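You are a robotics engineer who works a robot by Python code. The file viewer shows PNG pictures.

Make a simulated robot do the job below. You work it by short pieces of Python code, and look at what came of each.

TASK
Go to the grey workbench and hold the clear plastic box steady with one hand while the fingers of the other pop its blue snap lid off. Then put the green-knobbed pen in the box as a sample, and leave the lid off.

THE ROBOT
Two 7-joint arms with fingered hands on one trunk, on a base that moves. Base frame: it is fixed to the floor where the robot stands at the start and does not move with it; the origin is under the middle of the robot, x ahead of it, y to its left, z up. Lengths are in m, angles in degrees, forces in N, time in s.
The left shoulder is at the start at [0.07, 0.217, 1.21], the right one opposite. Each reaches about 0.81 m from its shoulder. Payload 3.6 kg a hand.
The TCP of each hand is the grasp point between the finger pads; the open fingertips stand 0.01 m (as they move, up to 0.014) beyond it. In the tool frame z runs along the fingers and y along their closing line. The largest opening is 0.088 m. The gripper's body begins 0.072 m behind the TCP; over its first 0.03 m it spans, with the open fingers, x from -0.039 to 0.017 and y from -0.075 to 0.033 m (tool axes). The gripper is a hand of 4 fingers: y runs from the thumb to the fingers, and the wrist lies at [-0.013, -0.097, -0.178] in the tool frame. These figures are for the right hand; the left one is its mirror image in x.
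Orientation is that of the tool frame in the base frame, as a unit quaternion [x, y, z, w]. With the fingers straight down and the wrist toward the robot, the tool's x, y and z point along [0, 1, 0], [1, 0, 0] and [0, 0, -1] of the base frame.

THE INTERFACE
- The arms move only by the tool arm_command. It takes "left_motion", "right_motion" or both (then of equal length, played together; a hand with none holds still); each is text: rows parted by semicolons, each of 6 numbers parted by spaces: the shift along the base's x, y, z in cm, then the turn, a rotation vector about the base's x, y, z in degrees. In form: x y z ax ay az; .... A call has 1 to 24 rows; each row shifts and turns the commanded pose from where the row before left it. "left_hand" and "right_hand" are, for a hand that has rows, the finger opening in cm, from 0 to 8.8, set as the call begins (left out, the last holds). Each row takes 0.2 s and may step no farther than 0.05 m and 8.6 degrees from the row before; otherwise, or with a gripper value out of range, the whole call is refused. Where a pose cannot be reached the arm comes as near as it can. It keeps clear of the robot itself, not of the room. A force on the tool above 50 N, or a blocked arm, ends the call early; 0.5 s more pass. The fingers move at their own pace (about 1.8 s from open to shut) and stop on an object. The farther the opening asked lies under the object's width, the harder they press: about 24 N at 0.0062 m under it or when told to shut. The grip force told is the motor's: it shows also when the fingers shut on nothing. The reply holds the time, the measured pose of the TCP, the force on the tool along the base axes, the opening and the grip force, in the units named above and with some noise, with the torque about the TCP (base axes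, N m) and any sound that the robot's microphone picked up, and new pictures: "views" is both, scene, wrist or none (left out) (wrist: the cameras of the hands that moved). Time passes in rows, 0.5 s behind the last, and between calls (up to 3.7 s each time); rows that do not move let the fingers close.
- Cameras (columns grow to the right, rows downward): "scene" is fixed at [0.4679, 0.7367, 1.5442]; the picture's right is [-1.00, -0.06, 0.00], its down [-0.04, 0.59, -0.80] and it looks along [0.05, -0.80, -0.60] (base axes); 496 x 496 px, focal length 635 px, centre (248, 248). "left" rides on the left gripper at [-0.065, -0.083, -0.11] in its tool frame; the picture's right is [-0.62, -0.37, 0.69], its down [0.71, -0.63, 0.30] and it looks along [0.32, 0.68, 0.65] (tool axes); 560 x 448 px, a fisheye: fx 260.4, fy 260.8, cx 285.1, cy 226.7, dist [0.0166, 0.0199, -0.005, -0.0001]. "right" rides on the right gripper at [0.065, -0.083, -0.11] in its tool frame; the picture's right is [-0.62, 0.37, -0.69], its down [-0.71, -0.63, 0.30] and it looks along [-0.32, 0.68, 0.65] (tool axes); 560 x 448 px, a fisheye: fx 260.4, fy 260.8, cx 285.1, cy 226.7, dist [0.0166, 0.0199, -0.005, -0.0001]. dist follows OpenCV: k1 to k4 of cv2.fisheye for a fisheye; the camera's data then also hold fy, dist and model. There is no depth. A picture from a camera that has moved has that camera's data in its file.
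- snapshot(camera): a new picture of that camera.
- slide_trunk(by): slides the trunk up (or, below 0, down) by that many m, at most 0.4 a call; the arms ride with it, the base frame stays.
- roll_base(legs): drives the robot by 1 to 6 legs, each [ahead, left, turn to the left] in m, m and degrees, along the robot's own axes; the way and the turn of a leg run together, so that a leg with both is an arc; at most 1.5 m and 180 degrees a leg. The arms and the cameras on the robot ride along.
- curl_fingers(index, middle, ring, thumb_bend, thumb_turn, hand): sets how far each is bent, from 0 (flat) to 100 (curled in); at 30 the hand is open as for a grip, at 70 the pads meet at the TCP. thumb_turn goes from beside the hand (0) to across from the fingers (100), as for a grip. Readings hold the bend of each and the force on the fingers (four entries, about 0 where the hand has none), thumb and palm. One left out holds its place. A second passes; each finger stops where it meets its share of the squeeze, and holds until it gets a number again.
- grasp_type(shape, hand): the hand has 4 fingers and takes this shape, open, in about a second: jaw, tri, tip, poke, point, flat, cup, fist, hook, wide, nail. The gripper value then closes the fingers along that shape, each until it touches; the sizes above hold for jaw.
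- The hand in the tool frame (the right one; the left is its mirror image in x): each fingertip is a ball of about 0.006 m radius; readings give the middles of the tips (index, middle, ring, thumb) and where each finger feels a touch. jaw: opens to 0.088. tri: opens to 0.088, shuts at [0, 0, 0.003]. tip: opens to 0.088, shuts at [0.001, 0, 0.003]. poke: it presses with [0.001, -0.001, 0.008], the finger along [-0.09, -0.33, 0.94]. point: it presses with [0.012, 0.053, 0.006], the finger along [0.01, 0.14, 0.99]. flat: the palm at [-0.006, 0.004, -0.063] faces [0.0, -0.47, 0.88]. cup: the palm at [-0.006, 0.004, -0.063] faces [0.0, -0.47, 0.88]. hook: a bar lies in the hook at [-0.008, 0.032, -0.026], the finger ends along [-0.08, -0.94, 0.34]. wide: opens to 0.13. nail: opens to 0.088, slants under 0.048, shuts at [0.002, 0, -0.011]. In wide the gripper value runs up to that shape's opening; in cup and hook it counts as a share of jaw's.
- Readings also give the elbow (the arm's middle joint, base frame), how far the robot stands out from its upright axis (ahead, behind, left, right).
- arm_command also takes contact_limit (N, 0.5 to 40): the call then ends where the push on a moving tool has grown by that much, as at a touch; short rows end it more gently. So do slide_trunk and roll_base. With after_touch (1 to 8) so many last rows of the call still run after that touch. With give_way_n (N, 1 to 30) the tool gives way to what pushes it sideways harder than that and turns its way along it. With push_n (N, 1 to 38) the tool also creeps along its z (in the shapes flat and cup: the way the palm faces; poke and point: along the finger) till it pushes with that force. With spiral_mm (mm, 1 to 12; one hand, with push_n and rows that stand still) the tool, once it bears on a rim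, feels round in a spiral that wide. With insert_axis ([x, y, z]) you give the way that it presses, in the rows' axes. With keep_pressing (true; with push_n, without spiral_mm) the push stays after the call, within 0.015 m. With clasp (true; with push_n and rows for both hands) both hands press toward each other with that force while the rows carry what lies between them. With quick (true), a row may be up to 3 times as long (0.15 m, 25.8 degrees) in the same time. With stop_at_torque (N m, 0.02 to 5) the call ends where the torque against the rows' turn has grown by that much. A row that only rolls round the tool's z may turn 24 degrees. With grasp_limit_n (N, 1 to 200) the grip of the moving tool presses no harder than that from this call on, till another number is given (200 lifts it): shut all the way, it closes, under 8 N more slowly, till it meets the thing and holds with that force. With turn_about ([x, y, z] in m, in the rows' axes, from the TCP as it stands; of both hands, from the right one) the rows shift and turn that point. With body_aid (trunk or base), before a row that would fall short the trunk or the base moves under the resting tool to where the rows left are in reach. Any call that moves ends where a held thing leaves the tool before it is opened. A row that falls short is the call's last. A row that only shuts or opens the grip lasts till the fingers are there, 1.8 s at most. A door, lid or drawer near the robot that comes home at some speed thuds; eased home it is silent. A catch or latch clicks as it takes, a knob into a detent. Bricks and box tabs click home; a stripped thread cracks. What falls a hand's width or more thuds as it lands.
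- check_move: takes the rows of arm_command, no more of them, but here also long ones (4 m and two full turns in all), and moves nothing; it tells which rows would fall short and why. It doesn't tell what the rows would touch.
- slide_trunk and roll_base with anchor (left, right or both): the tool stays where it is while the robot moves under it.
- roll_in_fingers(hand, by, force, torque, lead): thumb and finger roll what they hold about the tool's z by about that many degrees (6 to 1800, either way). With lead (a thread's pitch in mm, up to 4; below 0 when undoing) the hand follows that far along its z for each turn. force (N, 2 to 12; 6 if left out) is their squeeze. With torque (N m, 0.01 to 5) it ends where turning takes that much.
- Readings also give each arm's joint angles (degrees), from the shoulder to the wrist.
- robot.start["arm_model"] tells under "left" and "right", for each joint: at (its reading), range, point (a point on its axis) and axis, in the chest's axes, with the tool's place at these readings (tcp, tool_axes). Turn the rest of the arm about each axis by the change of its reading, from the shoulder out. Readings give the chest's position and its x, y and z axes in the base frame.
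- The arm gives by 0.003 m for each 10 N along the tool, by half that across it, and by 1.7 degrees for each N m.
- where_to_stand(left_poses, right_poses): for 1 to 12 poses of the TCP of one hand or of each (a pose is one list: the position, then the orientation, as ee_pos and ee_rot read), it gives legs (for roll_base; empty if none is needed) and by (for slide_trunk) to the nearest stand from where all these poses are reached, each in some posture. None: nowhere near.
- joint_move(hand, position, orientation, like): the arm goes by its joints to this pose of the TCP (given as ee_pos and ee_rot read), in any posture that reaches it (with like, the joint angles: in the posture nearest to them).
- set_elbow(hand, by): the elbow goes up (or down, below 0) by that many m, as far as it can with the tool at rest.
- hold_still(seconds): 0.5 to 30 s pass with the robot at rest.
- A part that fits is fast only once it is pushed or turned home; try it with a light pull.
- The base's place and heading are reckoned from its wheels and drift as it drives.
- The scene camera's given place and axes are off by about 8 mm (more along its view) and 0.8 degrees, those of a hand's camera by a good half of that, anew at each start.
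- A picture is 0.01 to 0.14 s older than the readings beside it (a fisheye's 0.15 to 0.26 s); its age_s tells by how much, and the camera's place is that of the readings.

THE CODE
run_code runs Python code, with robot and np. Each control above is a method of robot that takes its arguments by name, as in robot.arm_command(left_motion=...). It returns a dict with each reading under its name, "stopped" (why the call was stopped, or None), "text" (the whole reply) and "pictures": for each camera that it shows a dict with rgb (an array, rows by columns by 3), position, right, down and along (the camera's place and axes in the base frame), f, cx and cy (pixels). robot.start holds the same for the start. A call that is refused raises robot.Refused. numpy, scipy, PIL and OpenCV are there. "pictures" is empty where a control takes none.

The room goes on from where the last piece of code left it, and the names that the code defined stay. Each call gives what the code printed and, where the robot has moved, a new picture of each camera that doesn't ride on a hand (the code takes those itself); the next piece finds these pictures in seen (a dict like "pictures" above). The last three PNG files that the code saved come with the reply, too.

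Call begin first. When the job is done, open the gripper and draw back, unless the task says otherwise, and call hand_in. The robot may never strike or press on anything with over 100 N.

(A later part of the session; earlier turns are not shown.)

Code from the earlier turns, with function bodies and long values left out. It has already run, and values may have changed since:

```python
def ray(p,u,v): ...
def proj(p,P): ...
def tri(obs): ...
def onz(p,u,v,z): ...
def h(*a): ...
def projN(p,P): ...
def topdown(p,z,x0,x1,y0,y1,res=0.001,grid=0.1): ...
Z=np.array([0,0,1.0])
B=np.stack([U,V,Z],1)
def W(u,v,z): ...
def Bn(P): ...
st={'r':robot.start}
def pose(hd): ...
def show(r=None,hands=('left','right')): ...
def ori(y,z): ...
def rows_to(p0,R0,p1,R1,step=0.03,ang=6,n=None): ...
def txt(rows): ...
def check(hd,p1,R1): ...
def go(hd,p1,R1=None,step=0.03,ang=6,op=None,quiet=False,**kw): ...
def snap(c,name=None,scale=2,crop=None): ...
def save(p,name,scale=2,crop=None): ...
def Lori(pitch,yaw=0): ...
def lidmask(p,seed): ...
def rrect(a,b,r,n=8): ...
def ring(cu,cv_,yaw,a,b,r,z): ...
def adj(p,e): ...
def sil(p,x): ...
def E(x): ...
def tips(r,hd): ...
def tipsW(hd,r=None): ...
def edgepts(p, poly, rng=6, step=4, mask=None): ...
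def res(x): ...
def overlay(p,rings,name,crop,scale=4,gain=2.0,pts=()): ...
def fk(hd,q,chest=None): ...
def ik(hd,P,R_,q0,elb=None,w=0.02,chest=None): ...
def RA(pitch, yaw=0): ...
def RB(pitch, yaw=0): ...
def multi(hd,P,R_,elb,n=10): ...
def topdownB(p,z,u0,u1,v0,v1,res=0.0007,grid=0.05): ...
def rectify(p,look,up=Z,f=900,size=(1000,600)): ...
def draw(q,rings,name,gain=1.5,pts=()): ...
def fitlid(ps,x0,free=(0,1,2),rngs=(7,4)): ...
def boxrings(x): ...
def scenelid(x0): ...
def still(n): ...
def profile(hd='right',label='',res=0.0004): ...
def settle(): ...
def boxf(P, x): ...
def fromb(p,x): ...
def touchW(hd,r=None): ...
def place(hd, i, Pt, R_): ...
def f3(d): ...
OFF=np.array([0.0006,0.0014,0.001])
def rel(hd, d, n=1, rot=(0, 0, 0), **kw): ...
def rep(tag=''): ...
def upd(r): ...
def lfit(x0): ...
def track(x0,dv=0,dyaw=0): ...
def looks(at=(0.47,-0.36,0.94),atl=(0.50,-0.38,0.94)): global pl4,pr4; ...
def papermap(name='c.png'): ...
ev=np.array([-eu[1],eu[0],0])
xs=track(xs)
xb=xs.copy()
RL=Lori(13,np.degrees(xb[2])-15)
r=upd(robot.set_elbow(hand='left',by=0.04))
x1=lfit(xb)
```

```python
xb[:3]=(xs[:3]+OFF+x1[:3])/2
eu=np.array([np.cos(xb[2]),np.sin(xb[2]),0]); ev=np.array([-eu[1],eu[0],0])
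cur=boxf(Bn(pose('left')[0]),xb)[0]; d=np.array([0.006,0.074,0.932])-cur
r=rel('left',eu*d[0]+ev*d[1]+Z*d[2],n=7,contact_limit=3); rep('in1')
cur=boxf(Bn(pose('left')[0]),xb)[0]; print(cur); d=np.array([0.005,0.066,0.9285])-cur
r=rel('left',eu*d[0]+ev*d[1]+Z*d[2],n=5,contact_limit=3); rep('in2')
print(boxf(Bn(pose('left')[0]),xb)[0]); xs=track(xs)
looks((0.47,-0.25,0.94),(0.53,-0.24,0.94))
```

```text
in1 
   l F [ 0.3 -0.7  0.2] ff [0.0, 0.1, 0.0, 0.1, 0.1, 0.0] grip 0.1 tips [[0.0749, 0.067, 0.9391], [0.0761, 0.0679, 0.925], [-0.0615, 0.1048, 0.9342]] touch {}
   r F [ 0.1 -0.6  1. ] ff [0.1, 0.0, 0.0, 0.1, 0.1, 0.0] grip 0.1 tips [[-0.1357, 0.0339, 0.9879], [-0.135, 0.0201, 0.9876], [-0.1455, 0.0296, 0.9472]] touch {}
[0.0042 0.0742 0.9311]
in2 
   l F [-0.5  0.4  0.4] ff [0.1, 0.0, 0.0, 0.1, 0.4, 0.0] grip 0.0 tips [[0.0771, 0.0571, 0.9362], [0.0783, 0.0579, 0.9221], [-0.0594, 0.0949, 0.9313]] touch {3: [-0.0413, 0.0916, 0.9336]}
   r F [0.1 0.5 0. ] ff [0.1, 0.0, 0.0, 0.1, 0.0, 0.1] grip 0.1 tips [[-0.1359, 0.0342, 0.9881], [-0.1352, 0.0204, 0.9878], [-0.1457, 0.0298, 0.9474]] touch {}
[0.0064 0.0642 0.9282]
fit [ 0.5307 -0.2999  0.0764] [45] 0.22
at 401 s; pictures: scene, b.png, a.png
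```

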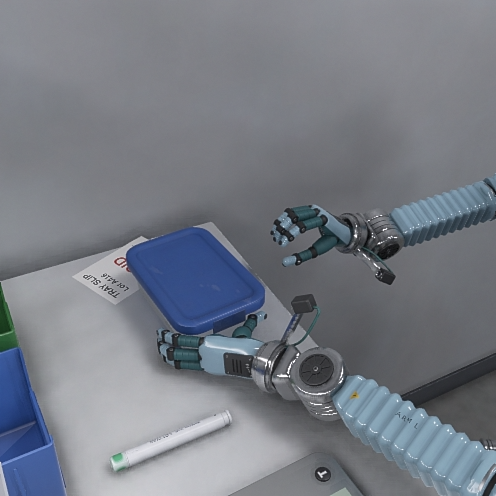

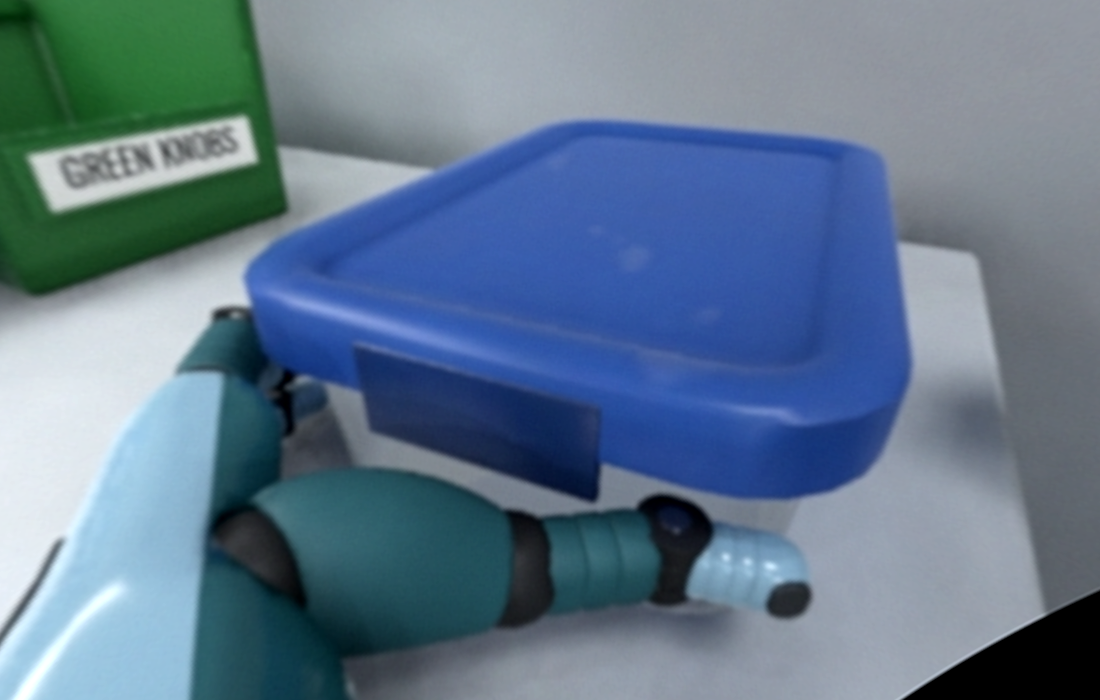

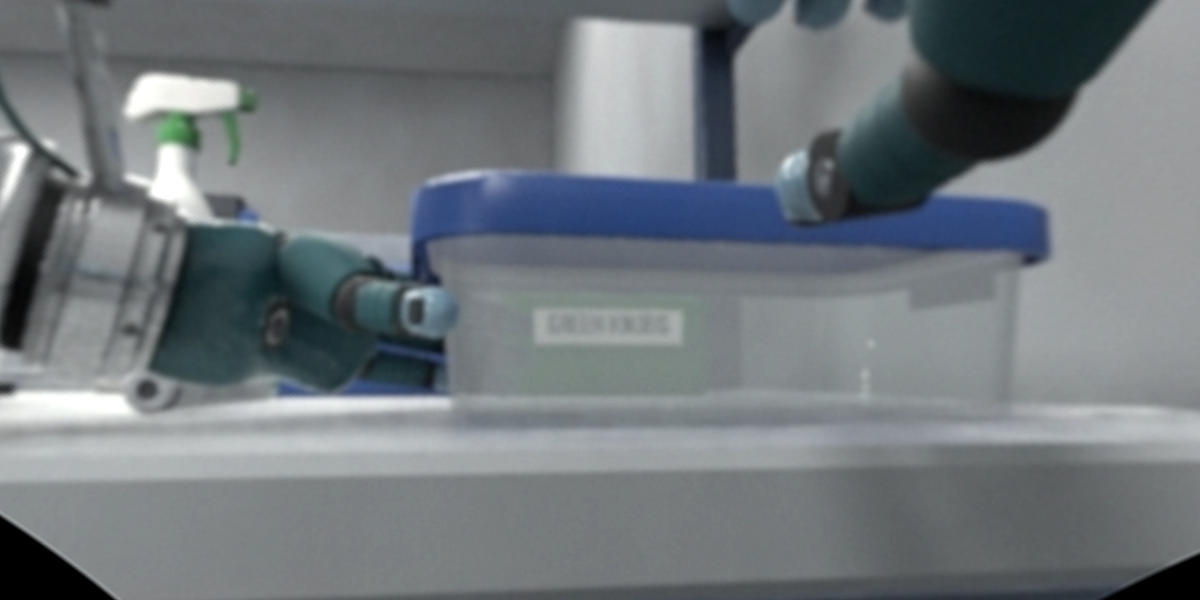

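```python
r=rel('left',[0,0,0.001],n=1)
r=upd(robot.arm_command(left_motion=still(6),left_hand=10.4,grasp_limit_n=16)); rep('closing'); tips(r,'left')
xs=track(xs)
r=upd(robot.hold_still(seconds=0.8)); rep(); tips(r,'left')
xs=track(xs)
looks((0.47,-0.25,0.94),(0.53,-0.24,0.94))
```

```text
STOP: stopped in row 3 (left hand): the held thing left the tool; the commanded pose is now the measured one
closing stop
   l F [-0.4 -0.7  0.4] ff [5.0, 1.0, 0.8, 0.0, 6.7, 0.0] grip 11.2 tips [[0.0597, 0.0496, 0.9336], [0.0588, 0.0521, 0.9198], [-0.0489, 0.0816, 0.9301]] touch {0: [0.055, 0.0499, 0.9352], 1: [0.054, 0.053, 0.9217], 2: [0.0526, 0.0553, 0.9076], 3: [-0.0452, 0.079, 0.9301]}
   r F [-0.5  0.2 -0.3] ff [0.0, 0.1, 0.0, 0.0, 0.0, 0.1] grip 0.2 tips [[-0.1358, 0.0341, 0.9882], [-0.1351, 0.0203, 0.9878], [-0.1456, 0.0297, 0.9474]] touch {}
left wide bend [28.0, 28.0, 29.0, 0.0, 100.0] open 0.1029 tips [[-0.0045, 0.0554, -0.0005], [0.0094, 0.0538, 0.0005], [0.0227, 0.0509, -0.0015], [-0.0006, -0.0578, -0.0027]]
fit [ 0.5333 -0.31    0.1288] [52] 0.37
 
   l F [-0.3  0.1 -0.2] ff [0.0, 0.0, 0.0, 0.0, 0.0, 0.0] grip 0.0 tips [[0.0565, 0.0491, 0.9336], [0.0581, 0.0506, 0.9195], [-0.0485, 0.0816, 0.9299]] touch {}
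   r F [-0.5 -1.1 -0.1] ff [0.0, 0.0, 0.1, 0.0, 0.0, 0.0] grip 0.0 tips [[-0.1358, 0.034, 0.9881], [-0.1351, 0.0201, 0.9877], [-0.1456, 0.0296, 0.9473]] touch {}
left wide bend [29.0, 28.0, 29.0, 0.0, 100.0] open 0.1002 tips [[-0.005, 0.052, 0.0008], [0.0091, 0.0532, 0.0022], [0.0234, 0.0526, -0.0008], [-0.0006, -0.0578, -0.0027]]
fit [ 0.5319 -0.3137  0.1906] [61] 0.31
at 404 s; pictures: scene, b.png, a.png
```

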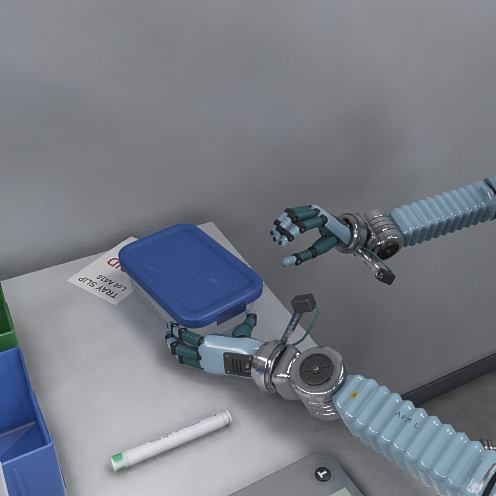

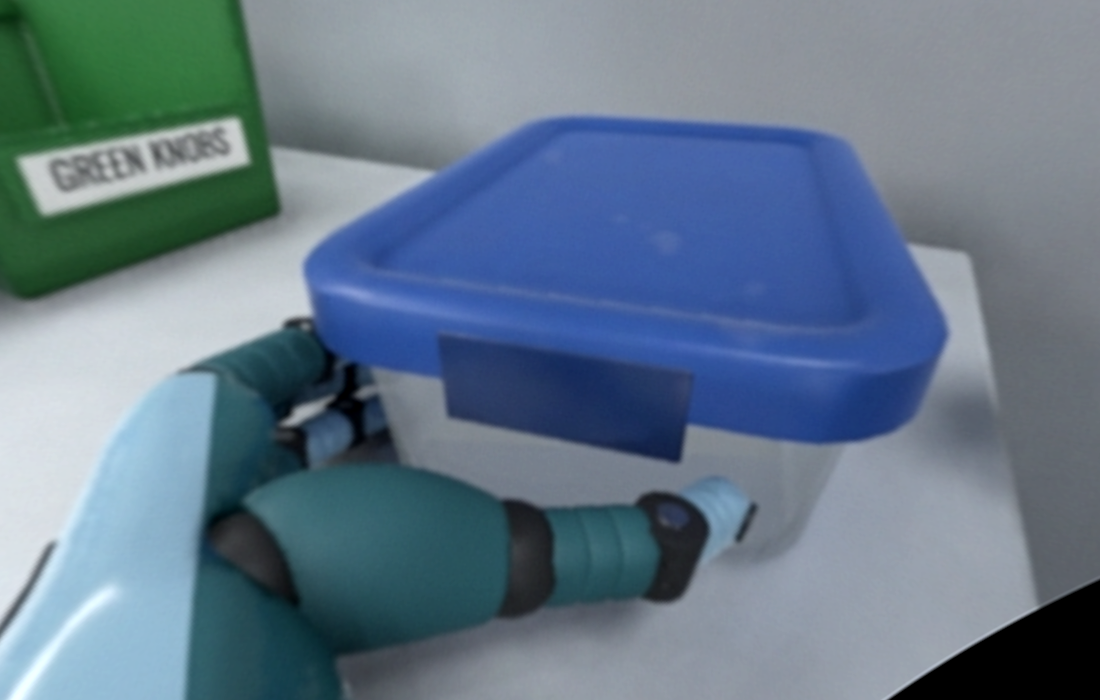

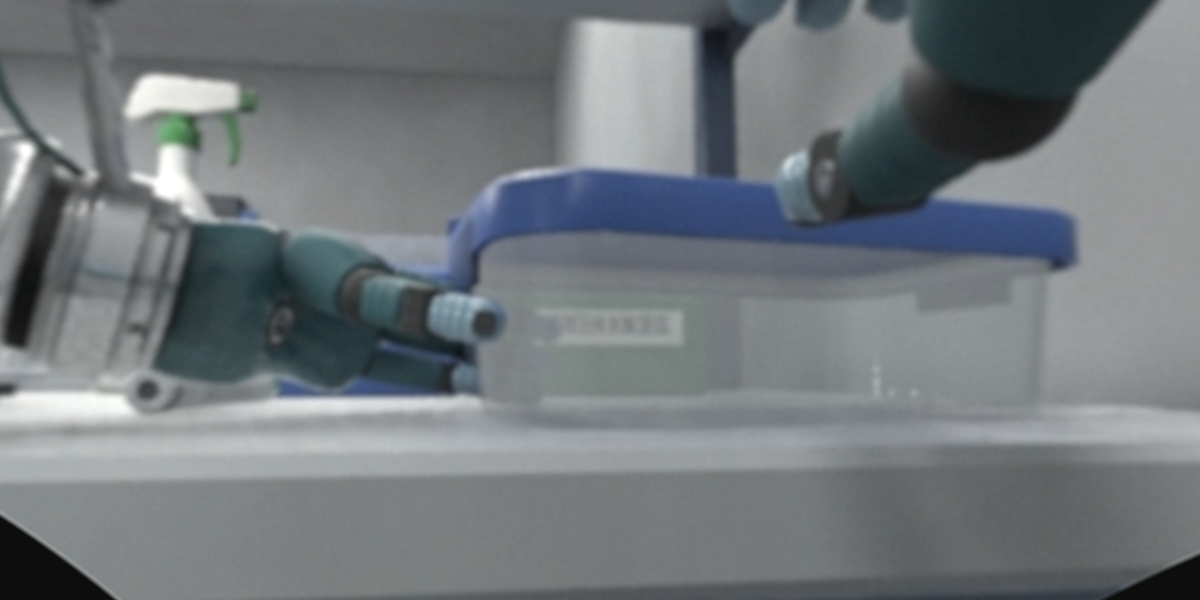

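```python
r=upd(robot.arm_command(left_motion=still(3),left_hand=13,grasp_limit_n=200))
r=rel('left',[-0.004,0.012,0.012],n=3)
r=go('left',W(0.515,-0.17,0.955),Lori(15,12),step=0.006,ang=2.5)
xs=track(xs); xb=xs.copy(); xb[:3]+=OFF
RR=RA(11,np.degrees(xb[2])-3)
r=go('right',B@fromb([-0.11,0.060,0.961],xb),RR,step=0.01,ang=2,op=3.0)
r=go('right',place('right',3,fromb([-0.080,0.060,0.939],xb),RR),RR,step=0.004,contact_limit=2.5)
rep(); papermap()
```

```text
t 409.5 stopped: None
  left uvz [ 0.5161 -0.1698  0.9544] y [ 0.98  0.21 -0.  ] z [ 0.2  -0.95 -0.26] F [0.4 0.1 0.6] T [-0.03  0.01  0.  ] open 0.1304 grip 0.2
      elbow [0.315 0.298 0.979] q [18.9, 30.2, -47.5, 106.3, -31.9, -44.0, 149.3] ff [0.1, 0.1, 0.0, 0.0, 0.0, 0.0] bend [13.0, 15.0, 12.0, 0.0, 100.0]
fit [ 0.532  -0.3137  0.1904] [66] 0.31
t 410.4 stopped: None
  right uvz [ 0.4128 -0.2748  0.9623] y [0.19 0.03 0.98] z [ 0.97  0.14 -0.19] F [ 0.8  0.5 -0.2] T [-0.02 -0.01 -0.02] open 0.0298 grip 0.0
      elbow [-0.088 -0.267  0.973] q [5.9, 32.7, -29.3, 91.8, 10.8, 37.0, 23.1] ff [0.0, 0.1, 0.1, 0.0, 0.0, 0.0] bend [56.0, 56.0, 56.0, 57.0, 100.0]
t 412.4 stopped: None
  right uvz [ 0.443  -0.2697  0.9602] y [0.19 0.02 0.98] z [ 0.97  0.13 -0.19] F [-0.1  0.1  0. ] T [-0.02  0.    0.  ] open 0.0298 grip 0.0
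      elbow [-0.06  -0.264  0.966] q [10.8, 28.3, -31.5, 86.6, 9.6, 36.1, 22.6] ff [0.0, 0.0, 0.0, 0.1, 0.0, 0.0] bend [56.0, 56.0, 56.0, 57.0, 100.0]
 
   l F [-0.5  0.5 -0.6] ff [0.1, 0.0, 0.0, 0.0, 0.0, 0.0] grip 0.0 tips [[0.0809, 0.1555, 0.9626], [0.0819, 0.1581, 0.9487], [-0.0603, 0.1547, 0.9578]] touch {}
   r F [-0.1  0.1  0. ] ff [0.0, 0.0, 0.0, 0.1, 0.0, 0.0] grip 0.0 tips [[-0.0724, 0.0628, 0.9797], [-0.0723, 0.049, 0.9794], [-0.08, 0.0587, 0.9384]] touch {}
at 412 s; pictures: scene, c.png
```

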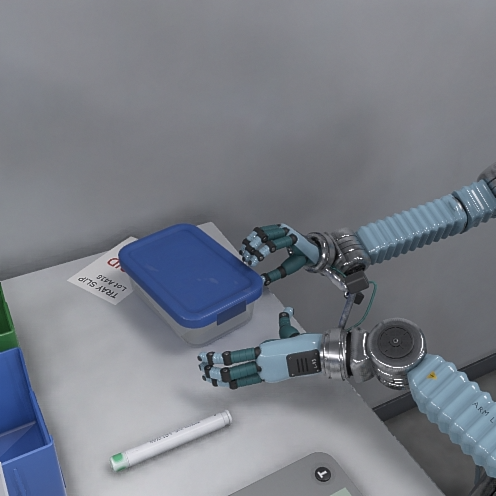

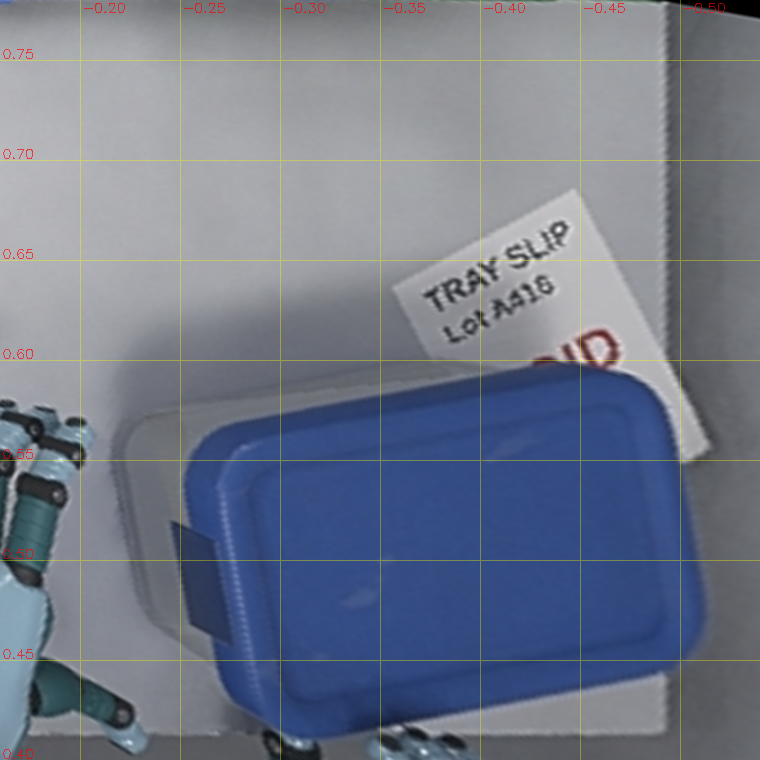

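```python
eu=np.array([np.cos(xb[2]),np.sin(xb[2]),0]); ev=np.array([-eu[1],eu[0],0])
xs_ref=xs.copy()
r=rel('right',eu*0.005+ev*0.002,n=3)
for dd in [0.002,0.0015,0.0015,0.0015]:
    r=rel('right',eu*dd,n=2); xs,_=scenelid(xs_ref)
    print(boxf(tipsW('right'),xb)[3],r['right_finger forces'],f3(touchW('right')))
    if 'right_touch' in r or r['right_finger forces'][4]>0.3 or np.linalg.norm(xs[:2]-xs_ref[:2])>0.0008: break
print(Bn(pose('right')[0]))
r=upd(robot.arm_command(right_motion=still(6),right_hand=0.5,grasp_limit_n=14))
r=settle(); xs=track(xs); xb=xs.copy(); xb[:3]+=OFF; rep('pinch')
looks((0.47,-0.25,0.94),(0.53,-0.24,0.94))
```

```text
fit [ 0.532  -0.3137  0.1889] [57] 0.34
[-0.0714  0.0619  0.939 ] [0.0, 0.0, 0.0, 0.0, 0.0, 0.1] {}
fit [ 0.5319 -0.3136  0.191 ] [58] 0.37
[-0.0716  0.0612  0.9389] [0.0, 0.0, 0.0, 0.1, 0.1, 0.0] {}
fit [ 0.5324 -0.3137  0.1876] [57] 0.35
[-0.0673  0.0609  0.9392] [0.0, 0.0, 0.0, 0.1, 0.3, 0.0] {3: [-0.0621, 0.0641, 0.9356]}
[ 0.455  -0.2651  0.961 ]
fit [ 0.5334 -0.3137  0.1633] [57] 0.33
pinch 
   l F [0.3 0.2 0. ] ff [0.0, 0.0, 0.0, 0.1, 0.1, 0.0] grip 0.1 tips [[0.075, 0.1581, 0.9628], [0.076, 0.1607, 0.9489], [-0.0662, 0.1534, 0.958]] touch {}
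   r F [-0.6 -0.1  2.5] ff [7.7, 5.2, 2.2, 0.0, 14.4, 0.0] grip 14.1 tips [[-0.0645, 0.0649, 0.9734], [-0.0645, 0.0493, 0.9734], [-0.0707, 0.0601, 0.9492]] touch {0: [-0.0645, 0.065, 0.9695], 1: [-0.0651, 0.0497, 0.9694], 2: [-0.0686, 0.0368, 0.9689], 3: [-0.069, 0.0602, 0.9517]}
at 419 s; pictures: scene, b.png, a.png
```

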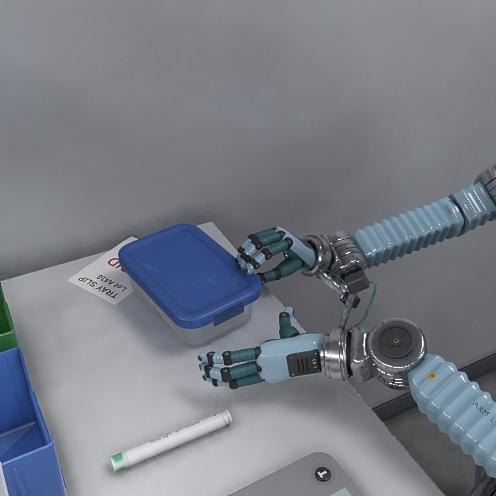

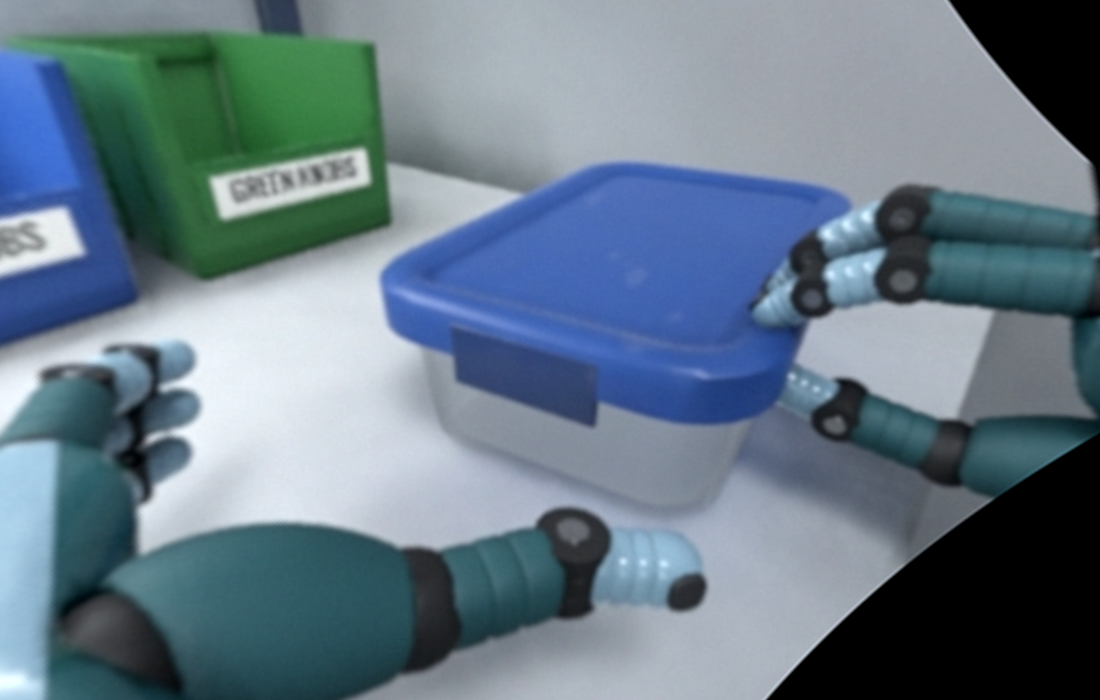

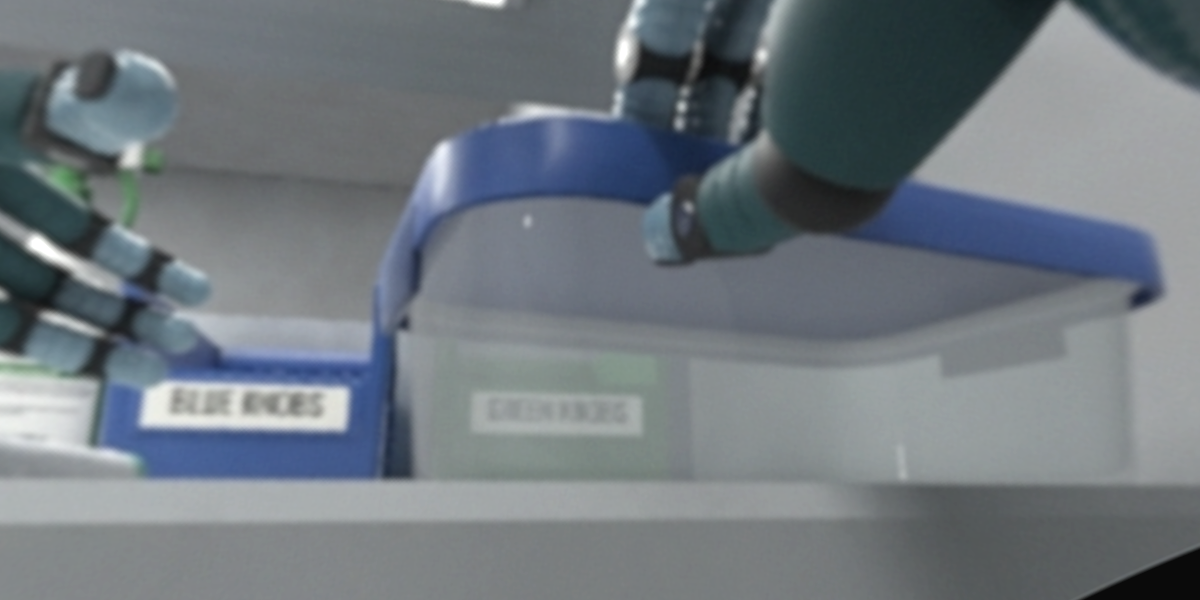

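```python
r=rel('right',[0,0,0.001],n=1)
r=rel('right',[0.002,0.019,0],n=16,rot=(0,0,-9.5))
xs[0]-=0.006
xs=track(xs,0.008,-0.15); xb=xs.copy(); xb[:3]+=OFF; rep(); show(r,('right',)); papermap()
```

```text
fit [ 0.5263 -0.3066  0.0157] [51] 0.27
 
   l F [ 0.8 -0.1 -0.3] ff [0.0, 0.0, 0.0, 0.1, 0.1, 0.1] grip 0.0 tips [[0.0581, 0.1601, 0.9627], [0.0587, 0.1628, 0.9488], [-0.0808, 0.1347, 0.9579]] touch {}
   r F [-0.  -1.  -0.2] ff [7.2, 4.5, 2.3, 0.0, 16.0, 0.1] grip 13.6 tips [[-0.066, 0.0647, 0.9734], [-0.0652, 0.0495, 0.974], [-0.0713, 0.0603, 0.9498]] touch {0: [-0.0651, 0.0649, 0.9699], 1: [-0.0664, 0.0496, 0.97], 2: [-0.0709, 0.0366, 0.97], 3: [-0.0709, 0.0601, 0.9521]}
t 422.4 stopped: None
  right uvz [ 0.4546 -0.2465  0.963 ] y [ 0.19 -0.    0.98] z [ 0.98 -0.03 -0.19] F [-0.  -1.  -0.2] T [-0.05 -0.03  0.  ] open 0.0113 grip 13.6
      elbow [-0.057 -0.211  0.945] q [4.5, 17.5, -26.1, 90.7, 9.0, 29.3, 9.6] ff [7.2, 4.5, 2.3, 0.0, 16.0, 0.1] bend [65.0, 64.0, 66.0, 64.0, 100.0]
   right_touch [[0.0052, 0.0079, 0.0045], [-0.0101, 0.0079, 0.0039], [-0.0233, 0.0071, 0.0001], [0.0002, -0.0106, 0.0024]]
at 422 s; pictures: scene, c.png
```

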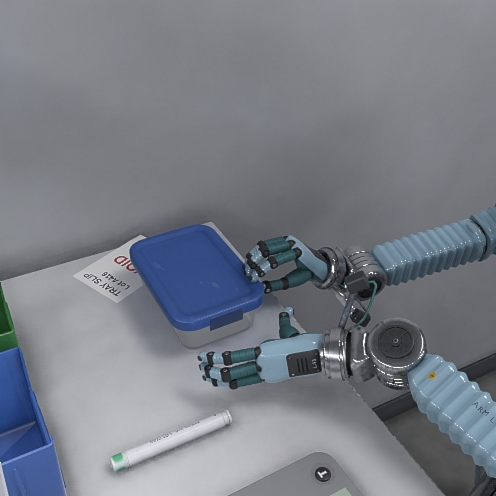

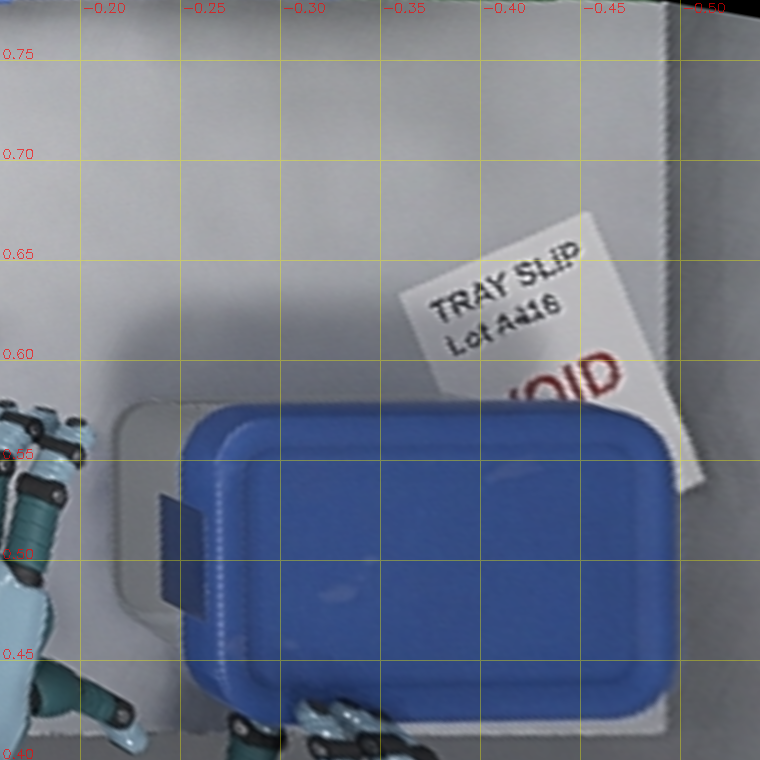

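```python
r=upd(robot.arm_command(left_motion=still(4),left_hand=10.8)); r=settle(); tips(r,'left')
RL=Lori(14,np.degrees(xb[2])+19.5)
r=go('left',B@fromb([-0.014,0.115,0.940],xb),RL,step=0.005,ang=1.5,contact_limit=3)
r=upd(robot.set_elbow(hand='left',by=0.04)); show(r,('left',))
x1=lfit(xb); xs=track(xs); xb[:3]=(xs[:3]+OFF+x1[:3])/2
eu=np.array([np.cos(xb[2]),np.sin(xb[2]),0]); ev=np.array([-eu[1],eu[0],0])
cur=boxf(Bn(pose('left')[0]),xb)[0]; print(cur); d=np.array([-0.014,0.095,0.9305])-cur
r=rel('left',eu*d[0]+ev*d[1]+Z*d[2],n=7,contact_limit=3); rep('in1')
cur=boxf(Bn(pose('left')[0]),xb)[0]; print(cur); d=np.array([-0.014,0.079,0.930])-cur
r=rel('left',eu*d[0]+ev*d[1]+Z*d[2],n=7,contact_limit=3); rep('in2')
print(boxf(Bn(pose('left')[0]),xb)[0],boxf(tipsW('left'),xb)[2]); xs=track(xs)
looks((0.47,-0.23,0.94),(0.50,-0.24,0.94))
```

```text
left wide bend [23.0, 23.0, 21.0, 0.0, 100.0] open 0.1075 tips [[-0.0052, 0.0586, -0.0027], [0.0089, 0.0597, -0.0029], [0.0231, 0.0611, -0.0053], [-0.0001, -0.0596, -0.0042]]
t 427.1 stopped: None
  left uvz [ 0.5109 -0.1912  0.9402] y [ 0.94  0.35 -0.  ] z [ 0.34 -0.91 -0.24] F [ 0.3  0.1 -0.1] T [ 0.01  0.   -0.01] open 0.1075 grip 0.0
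      elbow [0.291 0.256 0.961] q [17.8, 19.8, -48.2, 99.7, -43.4, -51.5, 153.5] ff [0.0, 0.0, 0.0, 0.0, 0.0, 0.0] bend [23.0, 23.0, 21.0, 0.0, 100.0]
   right_touch [[0.0045, 0.0073, 0.0043], [-0.0104, 0.0079, 0.0045], [-0.0232, 0.0069, -0.0006], [-0.0006, -0.0103, 0.0039]]
t 428.2 stopped: None
  left uvz [ 0.5106 -0.1913  0.9403] y [ 0.94  0.35 -0.  ] z [ 0.34 -0.91 -0.24] F [0.4 0.  0.1] T [-0.   -0.02 -0.02] open 0.1075 grip 0.0
      elbow [0.353 0.263 1.005] q [33.1, 28.8, -66.6, 99.6, -36.5, -60.9, 167.0] ff [0.0, 0.0, 0.0, 0.0, 0.0, 0.1] bend [23.0, 23.0, 21.0, 0.0, 100.0]
   right_touch [[0.0058, 0.0083, 0.0039], [-0.008, 0.0074, 0.0037], [-0.0234, 0.0066, -0.0001], [-0.0002, -0.0104, 0.0033]]
fit [ 0.5247 -0.3046 -0.0066] [58] 1.61
fit [ 0.5262 -0.3064  0.0091] [50] 0.25
[-0.0149  0.1136  0.9403]
in1 
   l F [ 1.   0.8 -0.3] ff [0.1, 0.0, 0.1, 0.0, 0.0, 0.0] grip 0.2 tips [[0.0412, 0.1173, 0.9368], [0.0409, 0.1211, 0.9232], [-0.0707, 0.0788, 0.9324]] touch {}
   r F [0.1 0.4 0.6] ff [6.9, 4.2, 2.3, 0.1, 14.5, 0.1] grip 13.4 tips [[-0.0657, 0.0634, 0.9735], [-0.0653, 0.0501, 0.9743], [-0.0704, 0.0591, 0.95]] touch {0: [-0.0649, 0.0628, 0.9701], 1: [-0.0661, 0.051, 0.9708], 2: [-0.0698, 0.0356, 0.9703], 3: [-0.0701, 0.0592, 0.9533]}
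[-0.0134  0.0957  0.9312]
in2 
   l F [ 0.2 -0.4 -0.1] ff [0.1, 0.1, 0.0, 0.0, 0.1, 0.0] grip 0.0 tips [[0.04, 0.0995, 0.9349], [0.0397, 0.1033, 0.9213], [-0.0718, 0.0611, 0.9307]] touch {}
   r F [0.2 0.6 0.3] ff [7.0, 4.2, 2.2, 0.1, 14.2, 0.0] grip 14.1 tips [[-0.0658, 0.0636, 0.9735], [-0.0653, 0.0503, 0.9743], [-0.0705, 0.0593, 0.95]] touch {0: [-0.0653, 0.0637, 0.9702], 1: [-0.0659, 0.0501, 0.97], 2: [-0.0701, 0.0357, 0.9702], 3: [-0.0706, 0.0592, 0.9521]}
[-0.0145  0.078   0.9294] [0.039  0.1092 0.9081]
fit [ 0.5263 -0.3063  0.0059] [47] 0.3
at 432 s; pictures: scene, b.png, a.png
```

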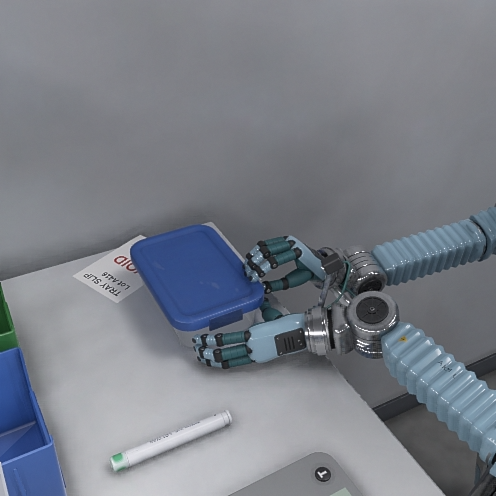

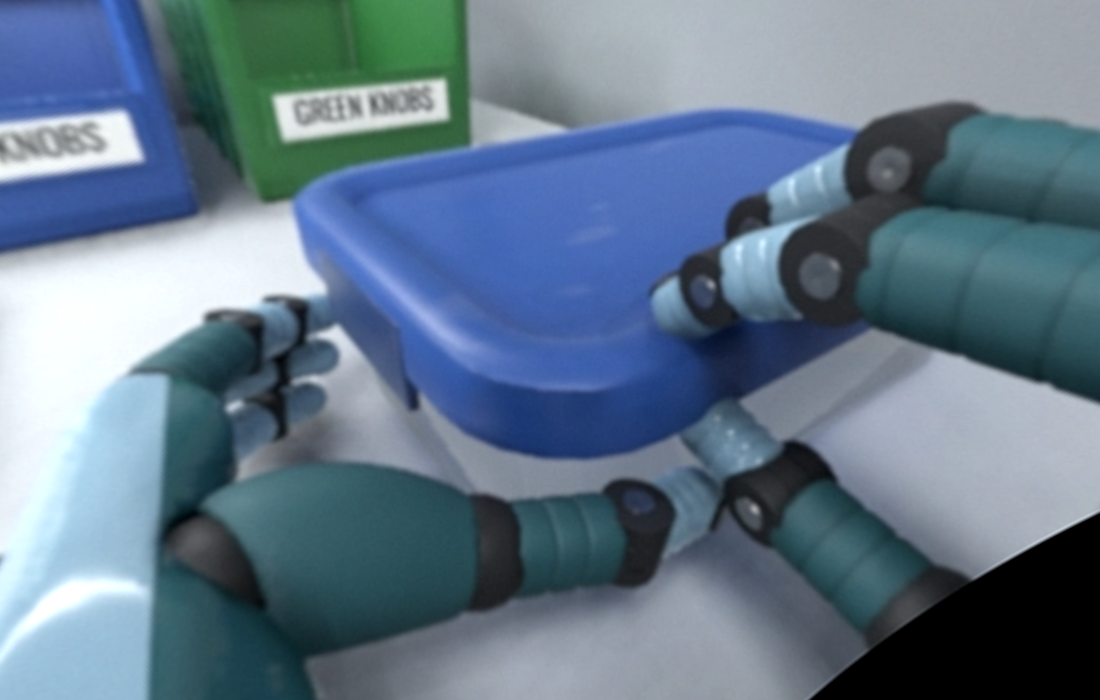

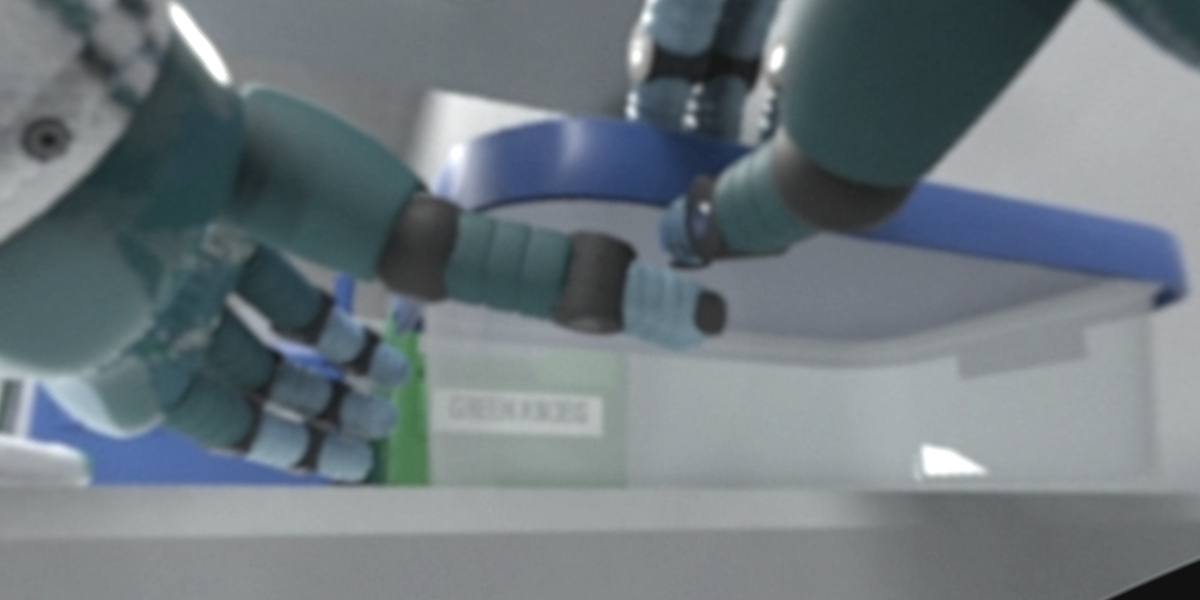

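```python
r=rel('left',eu*0.003-ev*0.003,n=3); rep('a')
r=rel('left',eu*0.002-ev*0.002,n=2); rep('b')
xs=track(xs)
```

```text
a 
   l F [-0.7  1.1 -0.3] ff [0.1, 0.1, 0.1, 0.0, 0.1, 0.0] grip 0.1 tips [[0.0429, 0.0958, 0.9354], [0.0426, 0.0996, 0.9218], [-0.069, 0.0574, 0.9312]] touch {}
   r F [-0.4  0.5  0.2] ff [6.9, 4.3, 2.1, 0.0, 14.2, 0.1] grip 13.8 tips [[-0.0657, 0.0637, 0.9735], [-0.0652, 0.0504, 0.9743], [-0.0704, 0.0594, 0.95]] touch {0: [-0.0651, 0.0636, 0.9705], 1: [-0.0654, 0.0504, 0.9706], 2: [-0.0702, 0.0359, 0.9699], 3: [-0.07, 0.0599, 0.9522]}
b 
   l F [-0.9 -0.3 -0.9] ff [0.0, 0.0, 0.0, 0.1, 1.0, 0.0] grip 0.1 tips [[0.0453, 0.0954, 0.935], [0.0451, 0.0992, 0.9214], [-0.0687, 0.0559, 0.9309]] touch {3: [-0.0616, 0.0628, 0.9327]}
   r F [ 0.1 -1.4  0.6] ff [6.9, 4.3, 2.6, 0.0, 14.7, 0.1] grip 13.3 tips [[-0.0654, 0.0636, 0.9735], [-0.0649, 0.0503, 0.9743], [-0.0701, 0.0593, 0.95]] touch {0: [-0.0653, 0.0642, 0.9703], 1: [-0.0647, 0.0502, 0.9699], 2: [-0.071, 0.0356, 0.9691], 3: [-0.0689, 0.0596, 0.9532]}
fit [ 0.5264 -0.3064  0.0062] [42] 0.28
at 434 s; pictures: scene
```

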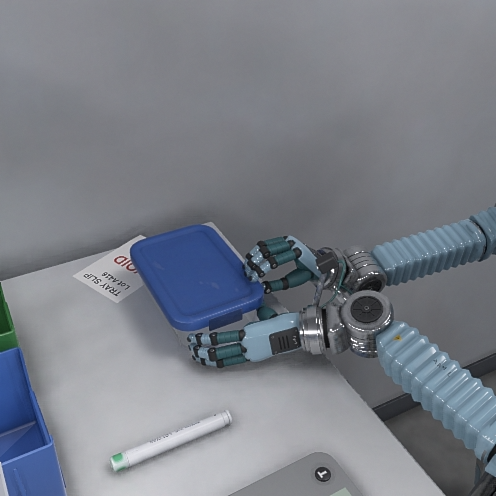

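```python
r=rel('left',-ev*0.003,n=3); rep('c')
if max(r['left_finger forces'][:3])<0.3:
    r=rel('left',-ev*0.002,n=2); rep('d')
r=upd(robot.arm_command(right_motion=still(4),right_hand=0.0,grasp_limit_n=20)); rep('squeeze')
xs=track(xs)
```

```text
c 
   l F [-0.7  1.9  0.5] ff [0.0, 0.0, 0.1, 0.1, 1.9, 0.1] grip 0.0 tips [[0.0461, 0.0938, 0.9345], [0.0458, 0.0976, 0.9209], [-0.0673, 0.0556, 0.9302]] touch {3: [-0.0613, 0.0711, 0.9337]}
   r F [ 1.5 -1.   0.5] ff [7.3, 4.4, 2.2, 0.0, 15.0, 0.0] grip 14.3 tips [[-0.0654, 0.0635, 0.9734], [-0.0649, 0.0501, 0.9742], [-0.0701, 0.0591, 0.9499]] touch {0: [-0.0649, 0.0638, 0.9699], 1: [-0.0648, 0.05, 0.9695], 2: [-0.0708, 0.0352, 0.9699], 3: [-0.0699, 0.0586, 0.9521]}
d 
   l F [-1.7  1.6 -0.8] ff [0.0, 0.0, 0.1, 0.0, 1.9, 0.0] grip 0.0 tips [[0.0444, 0.0901, 0.9343], [0.0442, 0.094, 0.9207], [-0.0679, 0.0516, 0.93]] touch {3: [-0.0629, 0.0684, 0.9343]}
   r F [ 0.8 -2.5  1.2] ff [7.3, 4.4, 2.4, 0.1, 14.6, 0.0] grip 14.2 tips [[-0.0653, 0.0636, 0.9734], [-0.0649, 0.0502, 0.9742], [-0.07, 0.0592, 0.9499]] touch {0: [-0.0649, 0.0638, 0.9699], 1: [-0.0642, 0.0502, 0.97], 2: [-0.0697, 0.035, 0.9707], 3: [-0.0694, 0.058, 0.9529]}
squeeze 
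   l F [-1.7  1.2  0.1] ff [0.0, 0.1, 0.0, 0.1, 2.0, 0.0] grip 0.2 tips [[0.0446, 0.0904, 0.9341], [0.0443, 0.0942, 0.9205], [-0.067, 0.0516, 0.931]] touch {3: [-0.0635, 0.0699, 0.9346]}
   r F [ 2.1 -0.1  0. ] ff [10.9, 5.9, 2.3, 0.1, 20.1, 0.0] grip 20.1 tips [[-0.0651, 0.0635, 0.9734], [-0.0661, 0.0503, 0.9747], [-0.07, 0.06, 0.9504]] touch {0: [-0.065, 0.0636, 0.9701], 1: [-0.0657, 0.0507, 0.9702], 2: [-0.0706, 0.0367, 0.9705], 3: [-0.0702, 0.0597, 0.9533]}
fit [ 0.5263 -0.3069 -0.0019] [43] 0.32
at 437 s; pictures: scene
```

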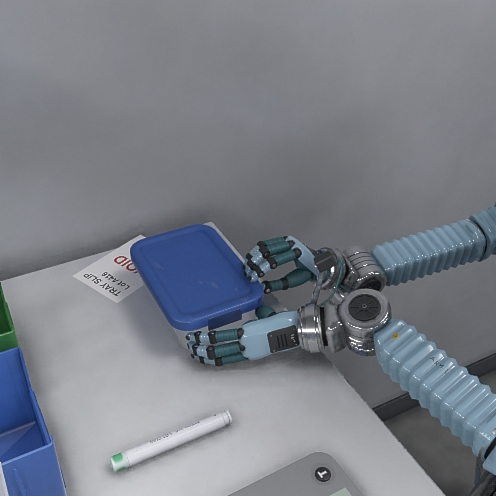

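```python
r=still(3)
rep('now')
print(xb, xs, OFF)
print(st['r']['text'])
```

```text
now 
   l F [-1.7  1.2  0.1] ff [0.0, 0.1, 0.0, 0.1, 2.0, 0.0] grip 0.2 tips [[0.0446, 0.0904, 0.9341], [0.0443, 0.0942, 0.9205], [-0.067, 0.0516, 0.931]] touch {3: [-0.0635, 0.0699, 0.9346]}
   r F [ 2.1 -0.1  0. ] ff [10.9, 5.9, 2.3, 0.1, 20.1, 0.0] grip 20.1 tips [[-0.0651, 0.0635, 0.9734], [-0.0661, 0.0503, 0.9747], [-0.07, 0.06, 0.9504]] touch {0: [-0.065, 0.0636, 0.9701], 1: [-0.0657, 0.0507, 0.9702], 2: [-0.0706, 0.0367, 0.9705], 3: [-0.0702, 0.0597, 0.9533]}
[ 0.5257 -0.3048  0.0018  0.0694  0.1046  0.0296  0.9496  0.9672] [ 0.5263 -0.3069 -0.0019  0.0694  0.1046  0.0296  0.9496  0.9672] [0.0006 0.0014 0.001 ]
clock: 437.3
left_ee_pos: [0.5629, 0.0683, 0.9285]
left_ee_rot: [0.258, 0.746, -0.202, 0.58]
left_wrist_force: [-2.1, 0.1, 0.1]
left_mean force: [-2.02, 0.01, -0.19]
left_ft_torque: [0.04, -0.04, -0.05]
left_opening: 0.1077
left_grip_force: 0.2
left_shape: wide
left_bend: [23.0, 23.0, 21.0, 0.0, 100.0]
left_finger forces: [0.0, 0.1, 0.0, 0.1, 2.0, 0.0]
left_fingertips: [[-0.0052, 0.0586, -0.0027], [0.0089, 0.0597, -0.0029], [0.0231, 0.0611, -0.0053], [-0.0015, -0.0595, -0.0038]]
left_touch: [-, -, -, [-0.0011, -0.05, -0.0202]]
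left_joint angles: [25.4, 13.7, -53.2, 87.8, -44.9, -51.5, 158.5]
left_elbow: [0.1472, 0.3417, 0.9686]
right_ee_pos: [0.5169, 0.0279, 0.963]
right_ee_rot: [0.386, 0.667, 0.55, 0.32]
right_wrist_force: [1.8, 1.0, 0.0]
right_mean force: [1.87, 0.14, -0.58]
right_ft_torque: [0.0, -0.1, -0.02]
right_opening: 0.0097
right_grip_force: 20.1
right_shape: jaw
right_bend: [65.0, 64.0, 66.0, 65.0, 100.0]
right_finger forces: [10.9, 5.9, 2.3, 0.1, 20.1, 0.0]
right_fingertips: [[0.005, 0.0112, 0.003], [-0.0082, 0.0123, 0.0022], [-0.0218, 0.0121, -0.0014], [0.0014, -0.0123, 0.0026]]
right_touch: [[0.0051, 0.008, 0.0037], [-0.0078, 0.008, 0.0034], [-0.022, 0.0074, -0.001], [0.0011, -0.0095, 0.0019]]
right_joint angles: [4.6, 17.4, -26.2, 90.5, 8.9, 29.4, 9.6]
right_elbow: [0.0618, -0.2055, 0.9434]
right joints allow a turn about the tool's z of: [30.0, -260.0]
trunk travel left (down, up): [-0.7, 0.24]
robot x, y, heading: [-0.0568, 0.0773, -0.1]
stands out: [0.663, 0.328, 0.373, 0.372]
chest position: [-0.0558, 0.0798, 1.2104]
chest axes: [[1.0, 0.0014, 0.0], [-0.0014, 1.0, -0.0001], [0.0, 0.0001, 1.0]]
at 437 s; pictures: none, as the robot has not moved
```

```python
looks(at=(0.47,-0.25,0.95),atl=(0.50,-0.25,0.94))
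p=snap('scene','c.png',2)
```

```text
at 437 s; pictures: b.png, a.png, c.png
```

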